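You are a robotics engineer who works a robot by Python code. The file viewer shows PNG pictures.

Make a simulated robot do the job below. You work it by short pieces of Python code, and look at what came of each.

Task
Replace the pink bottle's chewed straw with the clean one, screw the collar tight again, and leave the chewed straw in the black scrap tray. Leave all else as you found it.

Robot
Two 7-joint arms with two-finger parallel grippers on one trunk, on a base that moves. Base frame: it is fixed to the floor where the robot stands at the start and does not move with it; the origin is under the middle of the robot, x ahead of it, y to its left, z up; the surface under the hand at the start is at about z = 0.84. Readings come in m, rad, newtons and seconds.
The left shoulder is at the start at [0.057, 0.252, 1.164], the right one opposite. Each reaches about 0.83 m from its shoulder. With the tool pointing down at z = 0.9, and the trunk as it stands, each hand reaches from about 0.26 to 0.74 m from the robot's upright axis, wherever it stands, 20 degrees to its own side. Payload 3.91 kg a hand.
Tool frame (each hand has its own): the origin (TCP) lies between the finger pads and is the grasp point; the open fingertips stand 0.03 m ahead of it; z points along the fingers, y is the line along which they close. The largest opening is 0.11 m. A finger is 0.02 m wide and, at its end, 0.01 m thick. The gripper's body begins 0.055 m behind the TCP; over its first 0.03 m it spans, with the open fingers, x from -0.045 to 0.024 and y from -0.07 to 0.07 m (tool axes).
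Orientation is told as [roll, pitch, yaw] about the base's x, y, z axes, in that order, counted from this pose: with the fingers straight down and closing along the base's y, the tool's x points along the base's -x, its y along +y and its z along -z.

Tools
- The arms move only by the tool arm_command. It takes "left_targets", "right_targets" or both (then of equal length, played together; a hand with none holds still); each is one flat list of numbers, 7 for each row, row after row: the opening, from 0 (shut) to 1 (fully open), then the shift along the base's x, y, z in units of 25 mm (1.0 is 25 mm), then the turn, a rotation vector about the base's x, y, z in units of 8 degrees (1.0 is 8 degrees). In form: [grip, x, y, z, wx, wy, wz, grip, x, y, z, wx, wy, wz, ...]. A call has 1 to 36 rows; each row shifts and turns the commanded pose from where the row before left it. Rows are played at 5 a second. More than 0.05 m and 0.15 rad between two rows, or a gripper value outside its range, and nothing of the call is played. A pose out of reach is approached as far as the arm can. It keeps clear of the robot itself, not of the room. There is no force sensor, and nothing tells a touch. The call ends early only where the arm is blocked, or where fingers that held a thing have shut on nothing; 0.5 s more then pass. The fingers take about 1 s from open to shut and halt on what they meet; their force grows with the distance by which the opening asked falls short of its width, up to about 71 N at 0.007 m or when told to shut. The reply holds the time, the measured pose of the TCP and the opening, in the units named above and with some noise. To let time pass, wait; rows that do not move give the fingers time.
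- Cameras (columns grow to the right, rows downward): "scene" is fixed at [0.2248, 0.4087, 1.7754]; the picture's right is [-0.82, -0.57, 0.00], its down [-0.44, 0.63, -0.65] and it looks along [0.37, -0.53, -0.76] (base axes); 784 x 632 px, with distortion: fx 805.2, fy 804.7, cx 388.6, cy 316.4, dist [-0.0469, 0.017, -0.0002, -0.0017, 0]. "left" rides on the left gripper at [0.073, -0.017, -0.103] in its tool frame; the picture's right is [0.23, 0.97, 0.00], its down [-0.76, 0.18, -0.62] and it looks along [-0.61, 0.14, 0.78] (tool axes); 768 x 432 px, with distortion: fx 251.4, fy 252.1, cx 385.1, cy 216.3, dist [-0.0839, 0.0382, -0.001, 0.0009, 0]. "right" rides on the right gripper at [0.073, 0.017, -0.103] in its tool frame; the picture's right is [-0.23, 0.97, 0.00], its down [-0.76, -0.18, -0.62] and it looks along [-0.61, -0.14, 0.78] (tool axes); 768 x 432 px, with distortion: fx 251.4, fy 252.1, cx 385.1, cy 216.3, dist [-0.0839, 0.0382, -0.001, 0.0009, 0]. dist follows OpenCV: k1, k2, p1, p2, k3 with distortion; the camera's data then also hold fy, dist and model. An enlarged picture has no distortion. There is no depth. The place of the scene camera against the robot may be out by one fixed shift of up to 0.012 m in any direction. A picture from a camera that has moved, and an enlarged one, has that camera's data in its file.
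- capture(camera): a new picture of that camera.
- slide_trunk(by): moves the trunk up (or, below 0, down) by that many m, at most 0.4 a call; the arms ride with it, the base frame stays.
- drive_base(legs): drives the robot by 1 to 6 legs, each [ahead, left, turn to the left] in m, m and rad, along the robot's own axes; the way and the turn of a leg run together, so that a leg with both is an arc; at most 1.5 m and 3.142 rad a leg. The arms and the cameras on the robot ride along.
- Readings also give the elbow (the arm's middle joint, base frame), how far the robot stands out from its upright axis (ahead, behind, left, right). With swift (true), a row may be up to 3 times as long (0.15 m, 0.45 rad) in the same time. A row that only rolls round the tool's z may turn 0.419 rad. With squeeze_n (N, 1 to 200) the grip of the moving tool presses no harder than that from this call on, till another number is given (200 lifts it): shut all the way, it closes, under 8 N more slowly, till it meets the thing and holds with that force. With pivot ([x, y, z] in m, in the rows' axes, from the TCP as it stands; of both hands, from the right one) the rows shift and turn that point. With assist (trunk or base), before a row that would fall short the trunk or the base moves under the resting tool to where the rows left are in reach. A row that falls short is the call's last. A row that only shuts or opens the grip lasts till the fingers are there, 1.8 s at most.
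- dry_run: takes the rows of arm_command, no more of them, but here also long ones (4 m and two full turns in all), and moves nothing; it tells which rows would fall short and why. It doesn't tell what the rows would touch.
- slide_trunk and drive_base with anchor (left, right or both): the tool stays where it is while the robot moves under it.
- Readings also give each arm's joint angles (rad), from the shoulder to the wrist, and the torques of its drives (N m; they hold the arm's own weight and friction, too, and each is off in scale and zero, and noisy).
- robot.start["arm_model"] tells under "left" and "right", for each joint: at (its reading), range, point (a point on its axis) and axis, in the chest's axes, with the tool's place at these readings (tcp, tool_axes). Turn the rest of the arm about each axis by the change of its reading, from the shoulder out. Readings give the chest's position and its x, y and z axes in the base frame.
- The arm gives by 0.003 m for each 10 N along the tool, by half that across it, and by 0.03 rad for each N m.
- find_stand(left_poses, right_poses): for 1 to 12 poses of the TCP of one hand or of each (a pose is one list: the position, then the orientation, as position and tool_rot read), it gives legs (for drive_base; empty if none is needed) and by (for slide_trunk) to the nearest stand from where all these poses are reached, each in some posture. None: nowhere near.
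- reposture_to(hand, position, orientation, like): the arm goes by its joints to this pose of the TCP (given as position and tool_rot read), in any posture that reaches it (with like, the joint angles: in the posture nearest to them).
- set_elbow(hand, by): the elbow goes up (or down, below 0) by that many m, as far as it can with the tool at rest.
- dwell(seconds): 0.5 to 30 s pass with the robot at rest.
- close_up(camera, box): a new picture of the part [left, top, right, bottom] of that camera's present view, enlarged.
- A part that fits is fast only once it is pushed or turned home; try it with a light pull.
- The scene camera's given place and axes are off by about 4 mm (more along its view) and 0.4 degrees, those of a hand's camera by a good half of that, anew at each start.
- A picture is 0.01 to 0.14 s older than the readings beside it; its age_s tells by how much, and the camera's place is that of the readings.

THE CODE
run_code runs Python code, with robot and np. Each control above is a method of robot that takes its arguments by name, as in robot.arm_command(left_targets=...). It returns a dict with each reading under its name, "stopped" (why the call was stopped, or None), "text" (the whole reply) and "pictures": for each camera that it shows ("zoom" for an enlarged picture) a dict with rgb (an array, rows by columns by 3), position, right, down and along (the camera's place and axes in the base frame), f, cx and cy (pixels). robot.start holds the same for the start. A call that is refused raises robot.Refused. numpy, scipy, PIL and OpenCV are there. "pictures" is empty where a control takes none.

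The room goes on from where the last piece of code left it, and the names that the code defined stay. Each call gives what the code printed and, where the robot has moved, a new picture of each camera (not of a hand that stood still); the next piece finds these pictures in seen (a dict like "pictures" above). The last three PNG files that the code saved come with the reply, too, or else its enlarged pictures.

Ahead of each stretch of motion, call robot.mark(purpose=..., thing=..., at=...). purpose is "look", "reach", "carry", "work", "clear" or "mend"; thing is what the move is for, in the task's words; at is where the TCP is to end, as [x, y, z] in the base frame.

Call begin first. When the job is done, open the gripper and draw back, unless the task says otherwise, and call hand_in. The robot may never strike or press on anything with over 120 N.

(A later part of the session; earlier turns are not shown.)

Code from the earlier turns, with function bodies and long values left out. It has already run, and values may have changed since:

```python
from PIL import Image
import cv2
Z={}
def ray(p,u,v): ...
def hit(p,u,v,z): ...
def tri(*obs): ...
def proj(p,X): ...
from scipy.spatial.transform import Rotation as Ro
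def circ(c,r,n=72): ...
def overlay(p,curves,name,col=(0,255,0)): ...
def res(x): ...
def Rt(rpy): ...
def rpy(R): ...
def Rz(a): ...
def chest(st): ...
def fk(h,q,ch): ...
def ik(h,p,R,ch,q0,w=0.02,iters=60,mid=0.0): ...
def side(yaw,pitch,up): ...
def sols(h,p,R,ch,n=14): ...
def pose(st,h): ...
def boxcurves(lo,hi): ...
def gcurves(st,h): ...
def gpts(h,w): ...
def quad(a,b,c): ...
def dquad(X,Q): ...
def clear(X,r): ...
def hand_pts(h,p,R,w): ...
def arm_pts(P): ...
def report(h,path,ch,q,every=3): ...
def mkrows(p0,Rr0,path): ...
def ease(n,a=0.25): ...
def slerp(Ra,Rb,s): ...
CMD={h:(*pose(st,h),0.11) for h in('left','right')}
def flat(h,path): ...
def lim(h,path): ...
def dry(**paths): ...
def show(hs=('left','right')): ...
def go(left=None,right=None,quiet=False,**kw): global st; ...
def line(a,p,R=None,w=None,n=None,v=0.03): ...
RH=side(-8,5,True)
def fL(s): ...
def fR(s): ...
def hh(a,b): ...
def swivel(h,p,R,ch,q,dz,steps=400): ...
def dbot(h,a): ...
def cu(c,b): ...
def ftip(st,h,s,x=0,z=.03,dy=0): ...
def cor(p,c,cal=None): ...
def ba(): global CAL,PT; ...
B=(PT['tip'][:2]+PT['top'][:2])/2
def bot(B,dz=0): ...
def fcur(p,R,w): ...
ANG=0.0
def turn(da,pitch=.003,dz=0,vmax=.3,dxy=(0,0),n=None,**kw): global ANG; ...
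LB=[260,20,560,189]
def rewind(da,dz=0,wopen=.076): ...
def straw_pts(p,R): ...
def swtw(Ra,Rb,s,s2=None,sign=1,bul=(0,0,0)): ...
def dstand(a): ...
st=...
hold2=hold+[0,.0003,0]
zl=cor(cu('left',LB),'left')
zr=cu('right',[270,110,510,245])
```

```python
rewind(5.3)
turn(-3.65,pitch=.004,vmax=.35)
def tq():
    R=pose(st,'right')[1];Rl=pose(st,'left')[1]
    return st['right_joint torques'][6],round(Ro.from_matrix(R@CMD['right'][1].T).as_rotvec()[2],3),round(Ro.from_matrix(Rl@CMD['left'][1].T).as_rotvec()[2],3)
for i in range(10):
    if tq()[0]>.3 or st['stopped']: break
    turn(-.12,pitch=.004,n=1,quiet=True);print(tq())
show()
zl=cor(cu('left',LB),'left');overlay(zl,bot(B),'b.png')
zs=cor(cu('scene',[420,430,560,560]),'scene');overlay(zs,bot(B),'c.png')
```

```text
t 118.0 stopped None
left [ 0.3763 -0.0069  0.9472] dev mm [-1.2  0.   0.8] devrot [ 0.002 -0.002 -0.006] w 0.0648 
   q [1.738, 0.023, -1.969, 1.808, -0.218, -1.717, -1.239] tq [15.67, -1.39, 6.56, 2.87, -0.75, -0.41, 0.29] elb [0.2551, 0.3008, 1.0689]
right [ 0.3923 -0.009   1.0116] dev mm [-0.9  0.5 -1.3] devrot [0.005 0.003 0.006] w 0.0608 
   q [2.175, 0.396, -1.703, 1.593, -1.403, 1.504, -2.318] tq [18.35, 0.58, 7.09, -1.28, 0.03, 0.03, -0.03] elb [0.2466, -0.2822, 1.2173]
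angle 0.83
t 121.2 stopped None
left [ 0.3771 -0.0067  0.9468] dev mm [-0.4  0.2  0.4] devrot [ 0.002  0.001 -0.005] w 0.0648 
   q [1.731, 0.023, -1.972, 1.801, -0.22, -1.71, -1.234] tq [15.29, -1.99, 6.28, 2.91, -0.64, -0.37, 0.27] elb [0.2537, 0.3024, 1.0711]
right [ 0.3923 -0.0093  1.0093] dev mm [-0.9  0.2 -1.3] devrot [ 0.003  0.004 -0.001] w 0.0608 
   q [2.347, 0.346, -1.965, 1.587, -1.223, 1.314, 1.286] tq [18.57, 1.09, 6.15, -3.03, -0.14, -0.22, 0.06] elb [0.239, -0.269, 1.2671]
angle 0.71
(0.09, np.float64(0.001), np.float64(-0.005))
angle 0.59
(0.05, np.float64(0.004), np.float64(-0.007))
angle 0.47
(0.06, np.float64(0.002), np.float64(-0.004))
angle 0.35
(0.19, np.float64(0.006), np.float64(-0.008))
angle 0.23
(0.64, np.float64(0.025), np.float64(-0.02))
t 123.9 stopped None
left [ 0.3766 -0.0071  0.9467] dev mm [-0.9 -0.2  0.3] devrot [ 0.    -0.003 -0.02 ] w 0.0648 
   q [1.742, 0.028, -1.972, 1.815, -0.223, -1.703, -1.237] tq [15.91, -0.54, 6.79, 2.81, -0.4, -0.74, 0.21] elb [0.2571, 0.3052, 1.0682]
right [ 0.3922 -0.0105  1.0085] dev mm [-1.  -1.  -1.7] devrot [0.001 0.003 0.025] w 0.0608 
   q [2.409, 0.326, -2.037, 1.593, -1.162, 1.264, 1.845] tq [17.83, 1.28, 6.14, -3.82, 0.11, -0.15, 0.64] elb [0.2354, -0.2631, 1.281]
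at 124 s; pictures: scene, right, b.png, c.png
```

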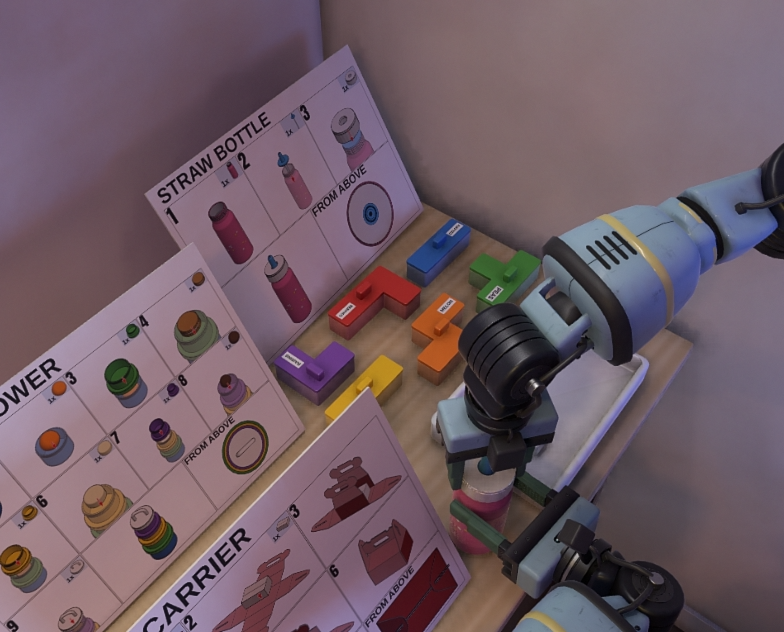

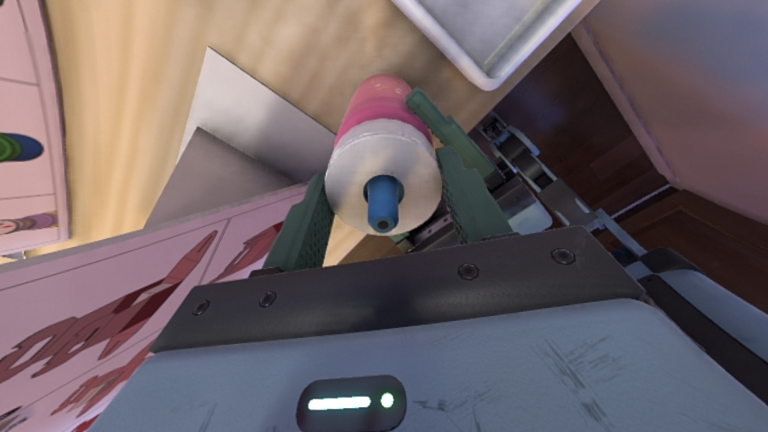

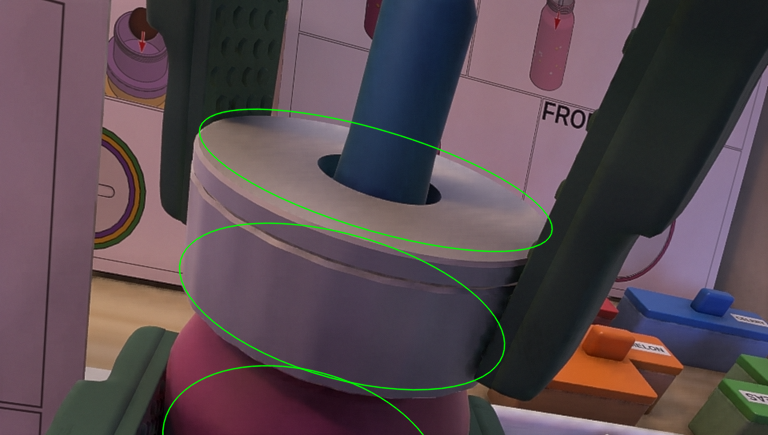

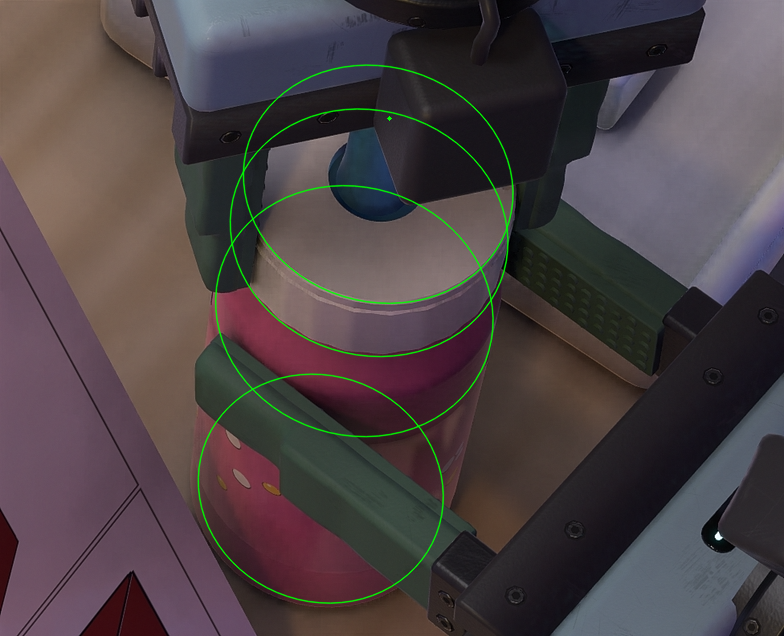

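```python
for i in range(4):
    if tq()[0]>1.3 or st['stopped']: break
    turn(-.08,pitch=.004,n=1,quiet=True);print(tq())
show()
zl=cor(cu('left',LB),'left');overlay(zl,bot(B),'b.png')
zs=cor(cu('scene',[420,430,560,560]),'scene');overlay(zs,bot(B),'c.png')
```

```text
angle 0.15
(1.15, np.float64(0.039), np.float64(-0.032))
angle 0.07
(1.71, np.float64(0.057), np.float64(-0.046))
t 124.9 stopped None
left [ 0.3767 -0.0066  0.9468] dev mm [-0.8  0.3  0.4] devrot [-0.002 -0.001 -0.046] w 0.0648 
   q [1.749, 0.042, -1.977, 1.827, -0.232, -1.677, -1.23] tq [15.41, -1.59, 6.84, 2.62, -0.19, -1.14, 0.26] elb [0.258, 0.3096, 1.0711]
right [ 0.3924 -0.0103  1.0086] dev mm [-0.8 -0.8 -1.5] devrot [-0.003  0.002  0.057] w 0.0608 
   q [2.416, 0.321, -2.049, 1.59, -1.152, 1.257, 1.967] tq [17.89, 2.46, 6.4, -4.57, 0.49, -0.69, 1.71] elb [0.2372, -0.259, 1.2833]
at 125 s; pictures: scene, right, b.png, c.png
```

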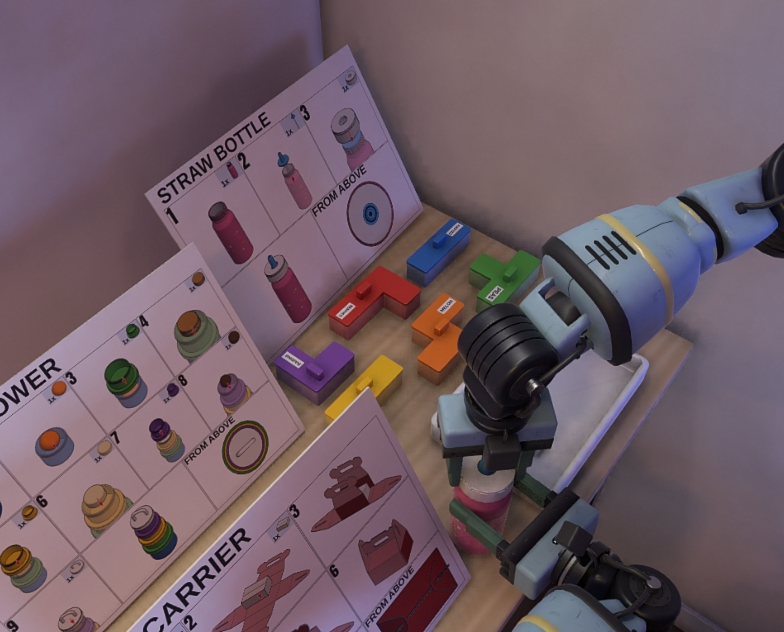

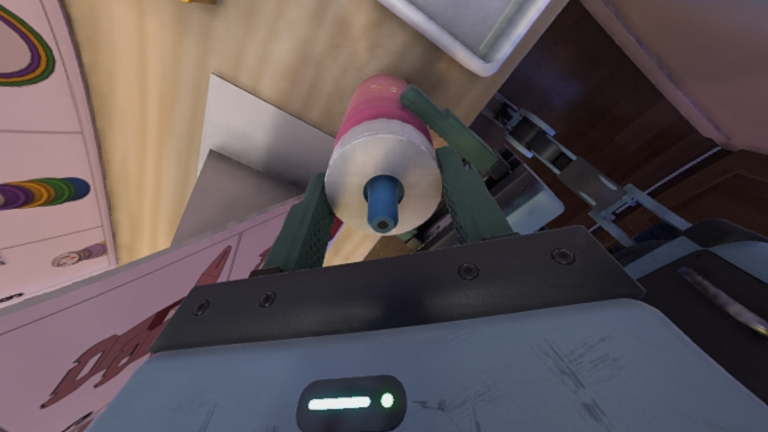

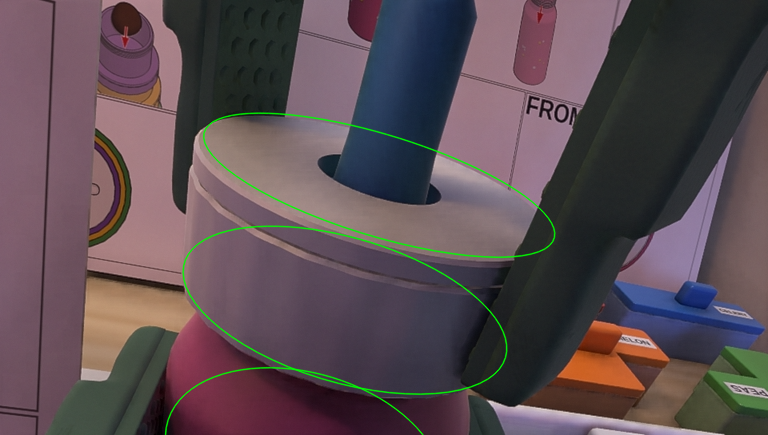

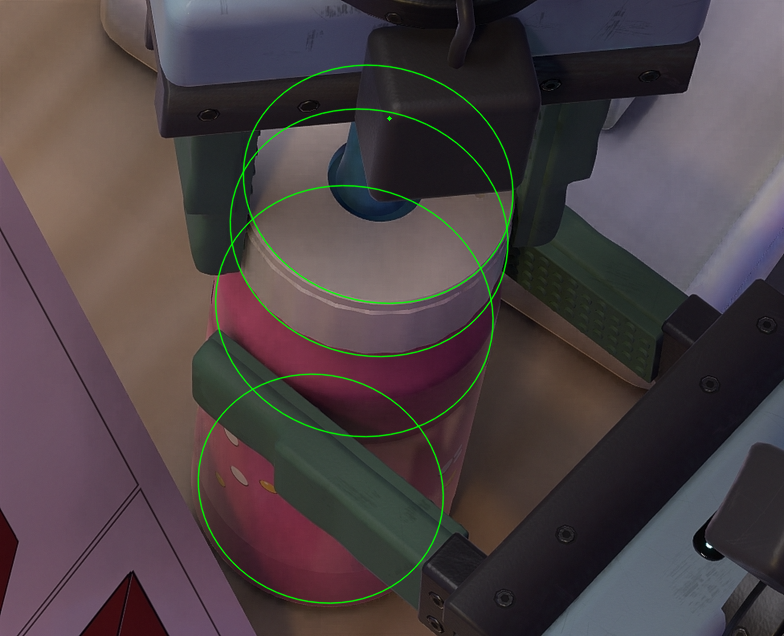

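```python
FB=[330,95,480,179]
f0=cu('left',FB)
turn(.095,pitch=0,n=1,quiet=True);print(tq())
f1=cu('left',FB)
def enh(im):
    g=cv2.GaussianBlur(cv2.cvtColor(im,cv2.COLOR_RGB2GRAY),(0,0),1.2)
    return cv2.createCLAHE(6,(4,4)).apply(g)
Image.fromarray(np.vstack([enh(f0['rgb']),enh(f1['rgb'])])).save('a.png')
```

```text
angle 0.165
(0.12, np.float64(0.001), np.float64(-0.005))
at 126 s; pictures: scene, a.png
```

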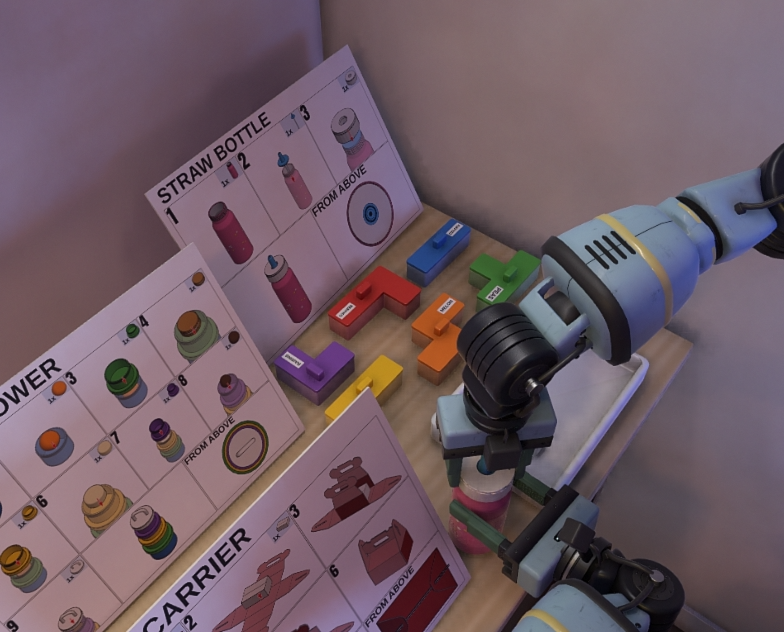

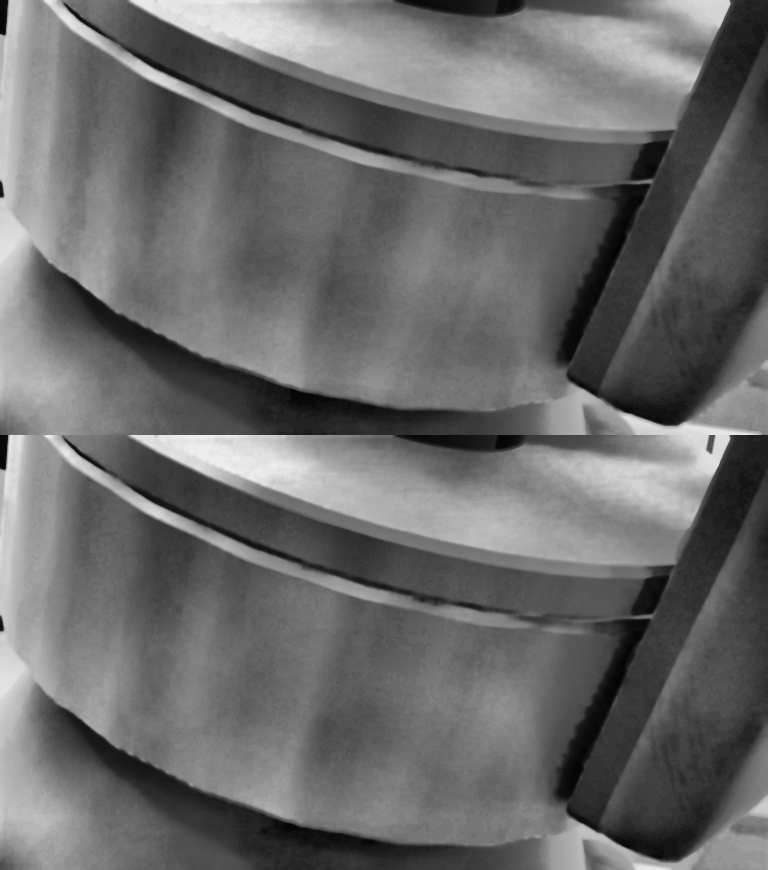

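```python
def real(): t_=tq();return round(ANG+t_[1]-(t_[2]+.005),3)
turn(-.18,pitch=.002,n=2,quiet=True);print(tq(),'collar angle',real(),st['right_gripper_width'])
f2=cu('left',FB);t1=tq()[0];r1_=real()
if 1.95<t1<2.55 and r1_<.145 and not st['stopped']:
    turn(-.075,pitch=.004,n=1,quiet=True);print(tq(),'collar angle',real(),st['right_gripper_width'])
f3=cu('left',FB);show()
Image.fromarray(np.vstack([enh(f['rgb']) for f in(f1,f2,f3)])).save('a.png')
zs=cor(cu('scene',[420,430,560,560]),'scene');overlay(zs,bot(B),'c.png')
```

```text
angle -0.015
(1.45, np.float64(0.05), np.float64(-0.039)) collar angle 0.069 0.0608
t 126.5 stopped None
left [ 0.3768 -0.007   0.9466] dev mm [-0.7 -0.1  0.2] devrot [ 0.002 -0.001 -0.039] w 0.065 
   q [1.749, 0.038, -1.977, 1.824, -0.229, -1.682, -1.234] tq [14.67, -1.86, 7.1, 2.5, -0.29, -1.17, 0.3] elb [0.2558, 0.3074, 1.072]
right [ 0.3926 -0.0089  1.0085] dev mm [-0.6  0.6 -1.6] devrot [0.    0.001 0.05 ] w 0.0608 
   q [2.421, 0.321, -2.054, 1.595, -1.148, 1.25, 2.058] tq [18.39, 1.59, 6.15, -5.23, 0.22, -0.57, 1.45] elb [0.237, -0.2603, 1.2844]
at 126 s; pictures: scene, right, left, a.png, c.png
```

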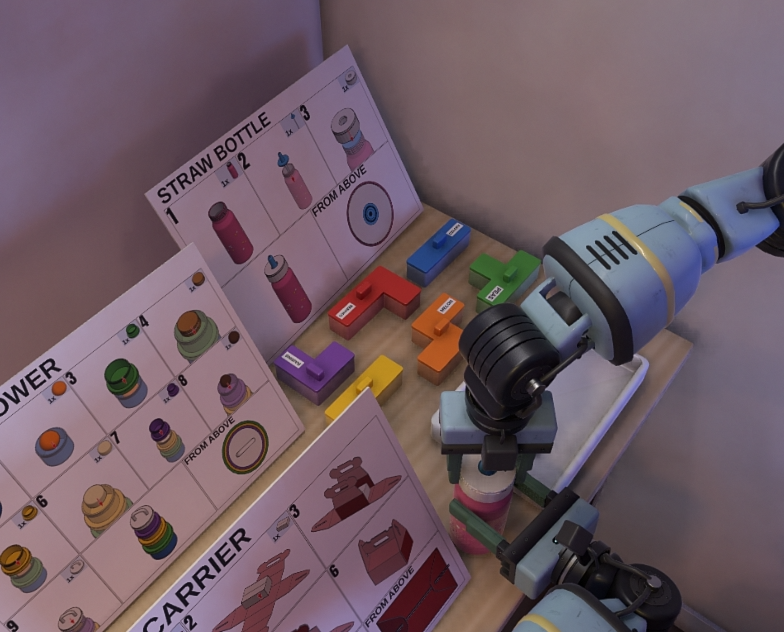

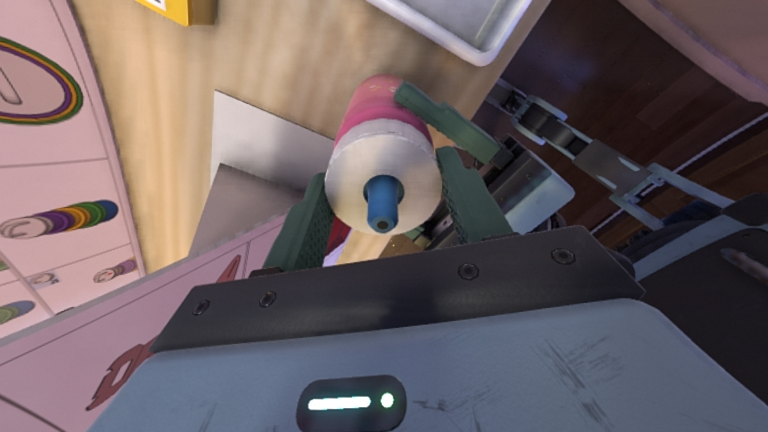

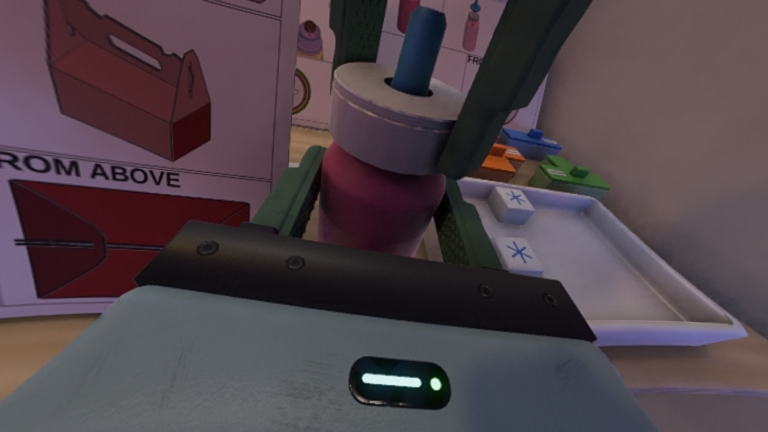

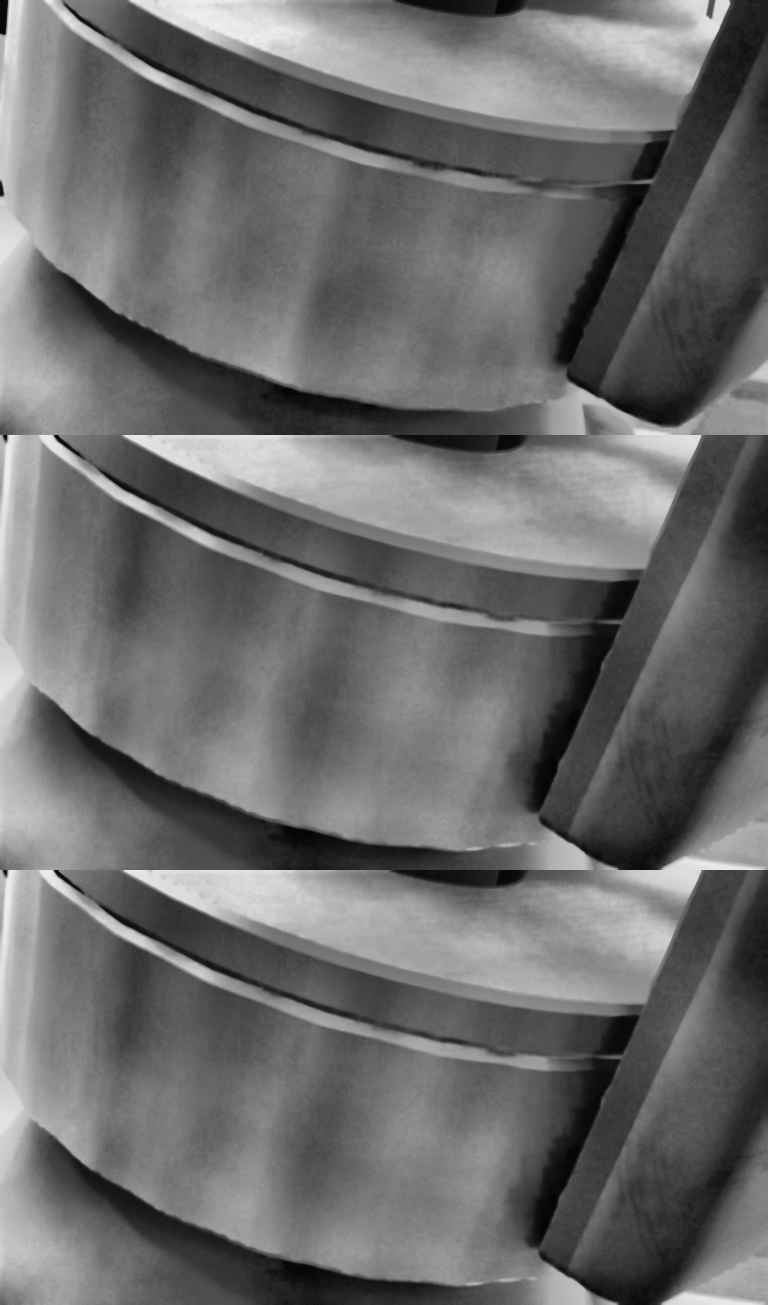

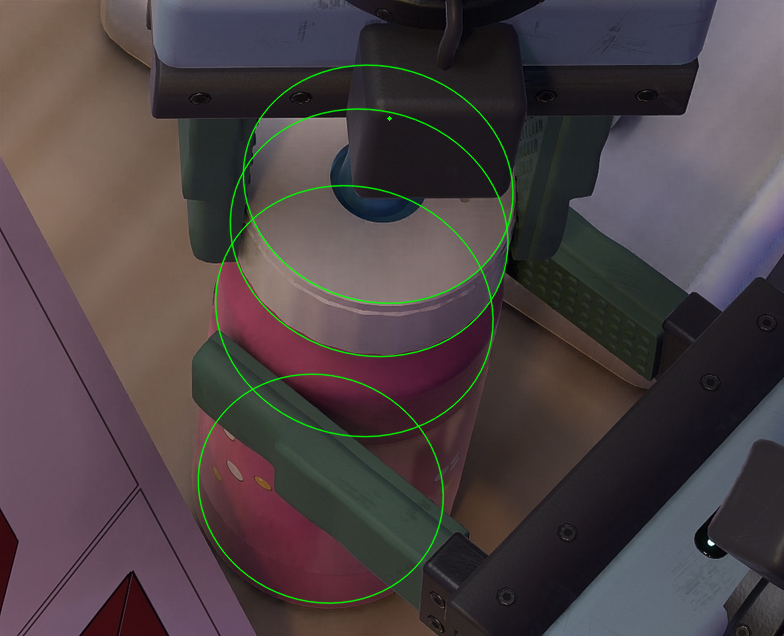

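```python
p,R,w=CMD['right'];R2=Rz(.08)@R
endR=np.array([.35,-.06,1.16]);endL=hold2-.10*RH[:,2]
robot.mark(purpose='clear',thing='collar and pink bottle',at=endR.tolist())
go(right=[(p,R2,0),(p,R2,.08)],quiet=True)
n=11;ss=ease(n)
pr_=[(p+(endR-p)*np.array([max(0,(s-.45)/.55)**1.5]*2+[s]),R2,.08 if s<.4 else .11) for s in ss]
Lo=(hold2,RH,.078)
pl=[Lo]*4+line(Lo,endL,n=7);pl=[(a,b,c if np.linalg.norm(a-hold2)<.06 else .11) for a,b,c in pl]
report('left',pl,chest(st),st['left_joint angles'],5);report('right',pr_,chest(st),st['right_joint angles'],5)
m=min(hh(a,b) for a,b in zip(pl,pr_));t=dry(left=pl,right=pr_);print(m,t)
if m>.01 and t.startswith('every'):
    go(left=pl,right=pr_)
    zs=cor(cu('scene',[420,430,560,560]),'scene');overlay(zs,bot(B),'c.png')
    zl=cu('left',[200,0,640,248]);Image.fromarray(np.vstack([Z['l6']['rgb'],zl['rgb']])).save('b.png')
```

```text
0 [ 0.377 -0.007  0.946] [ 1.74  0.02 -1.96  1.81 -0.22 -1.72 -1.24] e0.000 elb [0.26 0.3  1.07] lunch 0.007 | arm table 0.110
5 [ 0.356 -0.004  0.948] [ 1.73  0.02 -1.97  1.87 -0.23 -1.79 -1.25] e0.000 elb [0.26 0.3  1.06] lunch 0.023 | arm table 0.121
10 [0.279 0.007 0.955] [ 1.6   0.01 -1.95  2.06 -0.38 -2.01 -1.4 ] e0.000 elb [0.24 0.3  1.02] lunch 0.091 | arm table 0.119
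0 [ 0.393 -0.009  1.013] [ 2.43  0.32 -2.05  1.6  -1.15  1.26  2.03] e0.000 elb [ 0.24 -0.26  1.29] lunch 0.021 | arm wall 0.130
5 [ 0.389 -0.014  1.094] [ 2.54  0.35 -1.97  1.56 -1.05  1.4   1.98] e0.000 elb [ 0.22 -0.27  1.32] lunch 0.045 | arm wall 0.123
10 [ 0.35 -0.06  1.16] [ 2.69  0.5  -1.93  1.69 -0.98  1.52  1.98] e0.000 elb [ 0.18 -0.32  1.35] lunch 0.126 | arm wall 0.073
0.02637875717246828 every row is in reach
t 129.8 stopped None
left [0.2788 0.006  0.9563] dev mm [-0.  -0.9  1.2] devrot [ 0.001 -0.002  0.001] w 0.11 
   q [1.604, 0.009, -1.953, 2.061, -0.368, -2.007, -1.388] tq [13.72, -1.52, 5.68, 3.65, -0.75, -0.39, 0.3] elb [0.2379, 0.2993, 1.0284]
right [ 0.3498 -0.0594  1.1585] dev mm [-0.2  0.6 -1.5] devrot [0.    0.001 0.002] w 0.1096 
   q [2.683, 0.497, -1.939, 1.684, -0.977, 1.515, 1.977] tq [15.4, -0.58, 5.83, -4.37, 0.04, 0.13, -0.07] elb [0.1765, -0.3169, 1.3492]
at 130 s; pictures: scene, right, left, c.png, b.png
```

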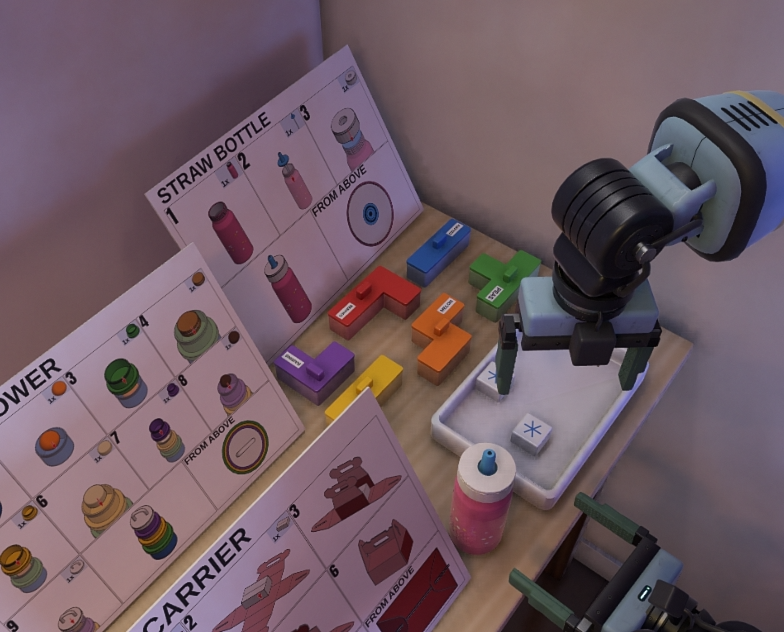

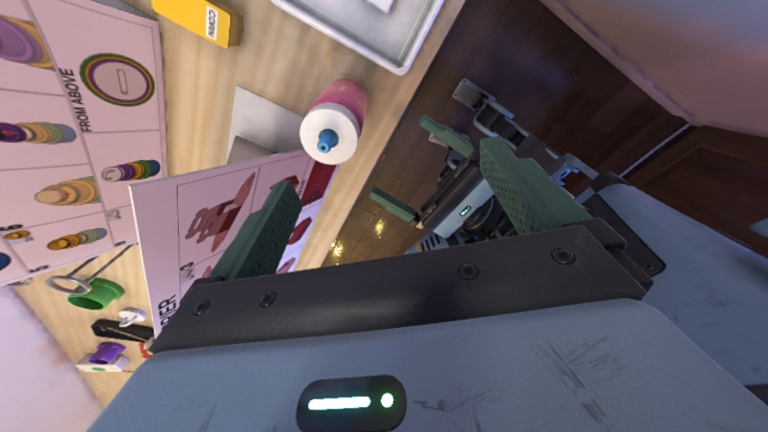

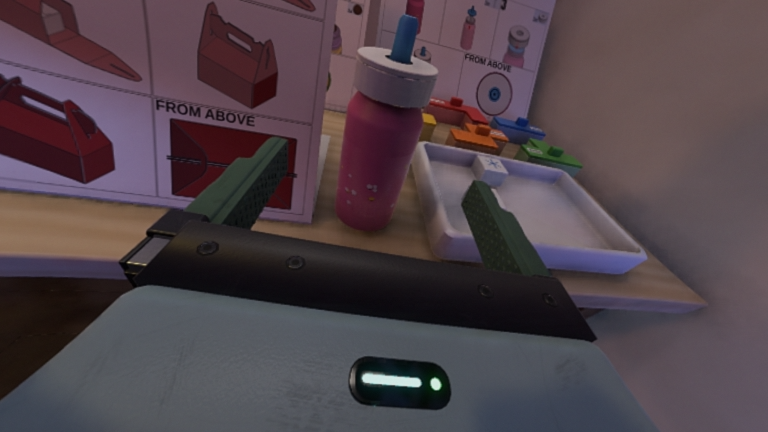

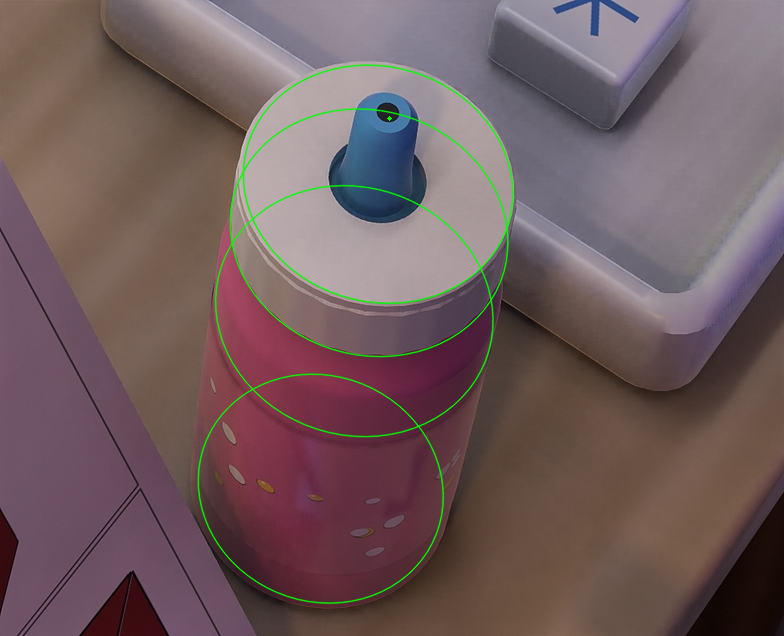

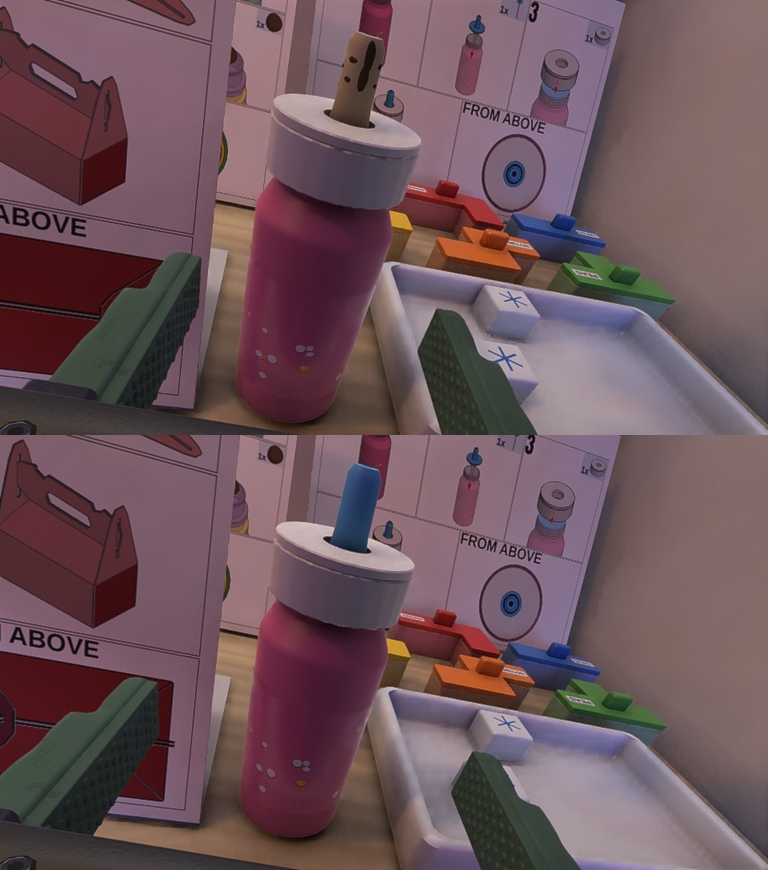

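```python
z=cu('right',[20,265,200,375])
```

```text
at 130 s; pictures: 213_zoom.png
```

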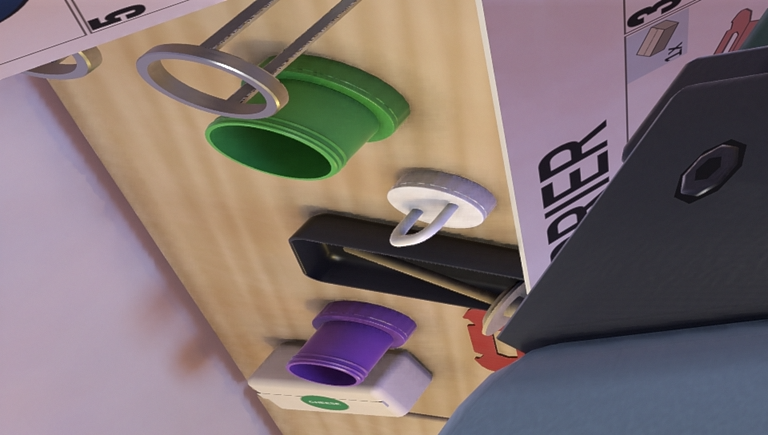

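Request:
hand_in()

```text
Handed in.
```

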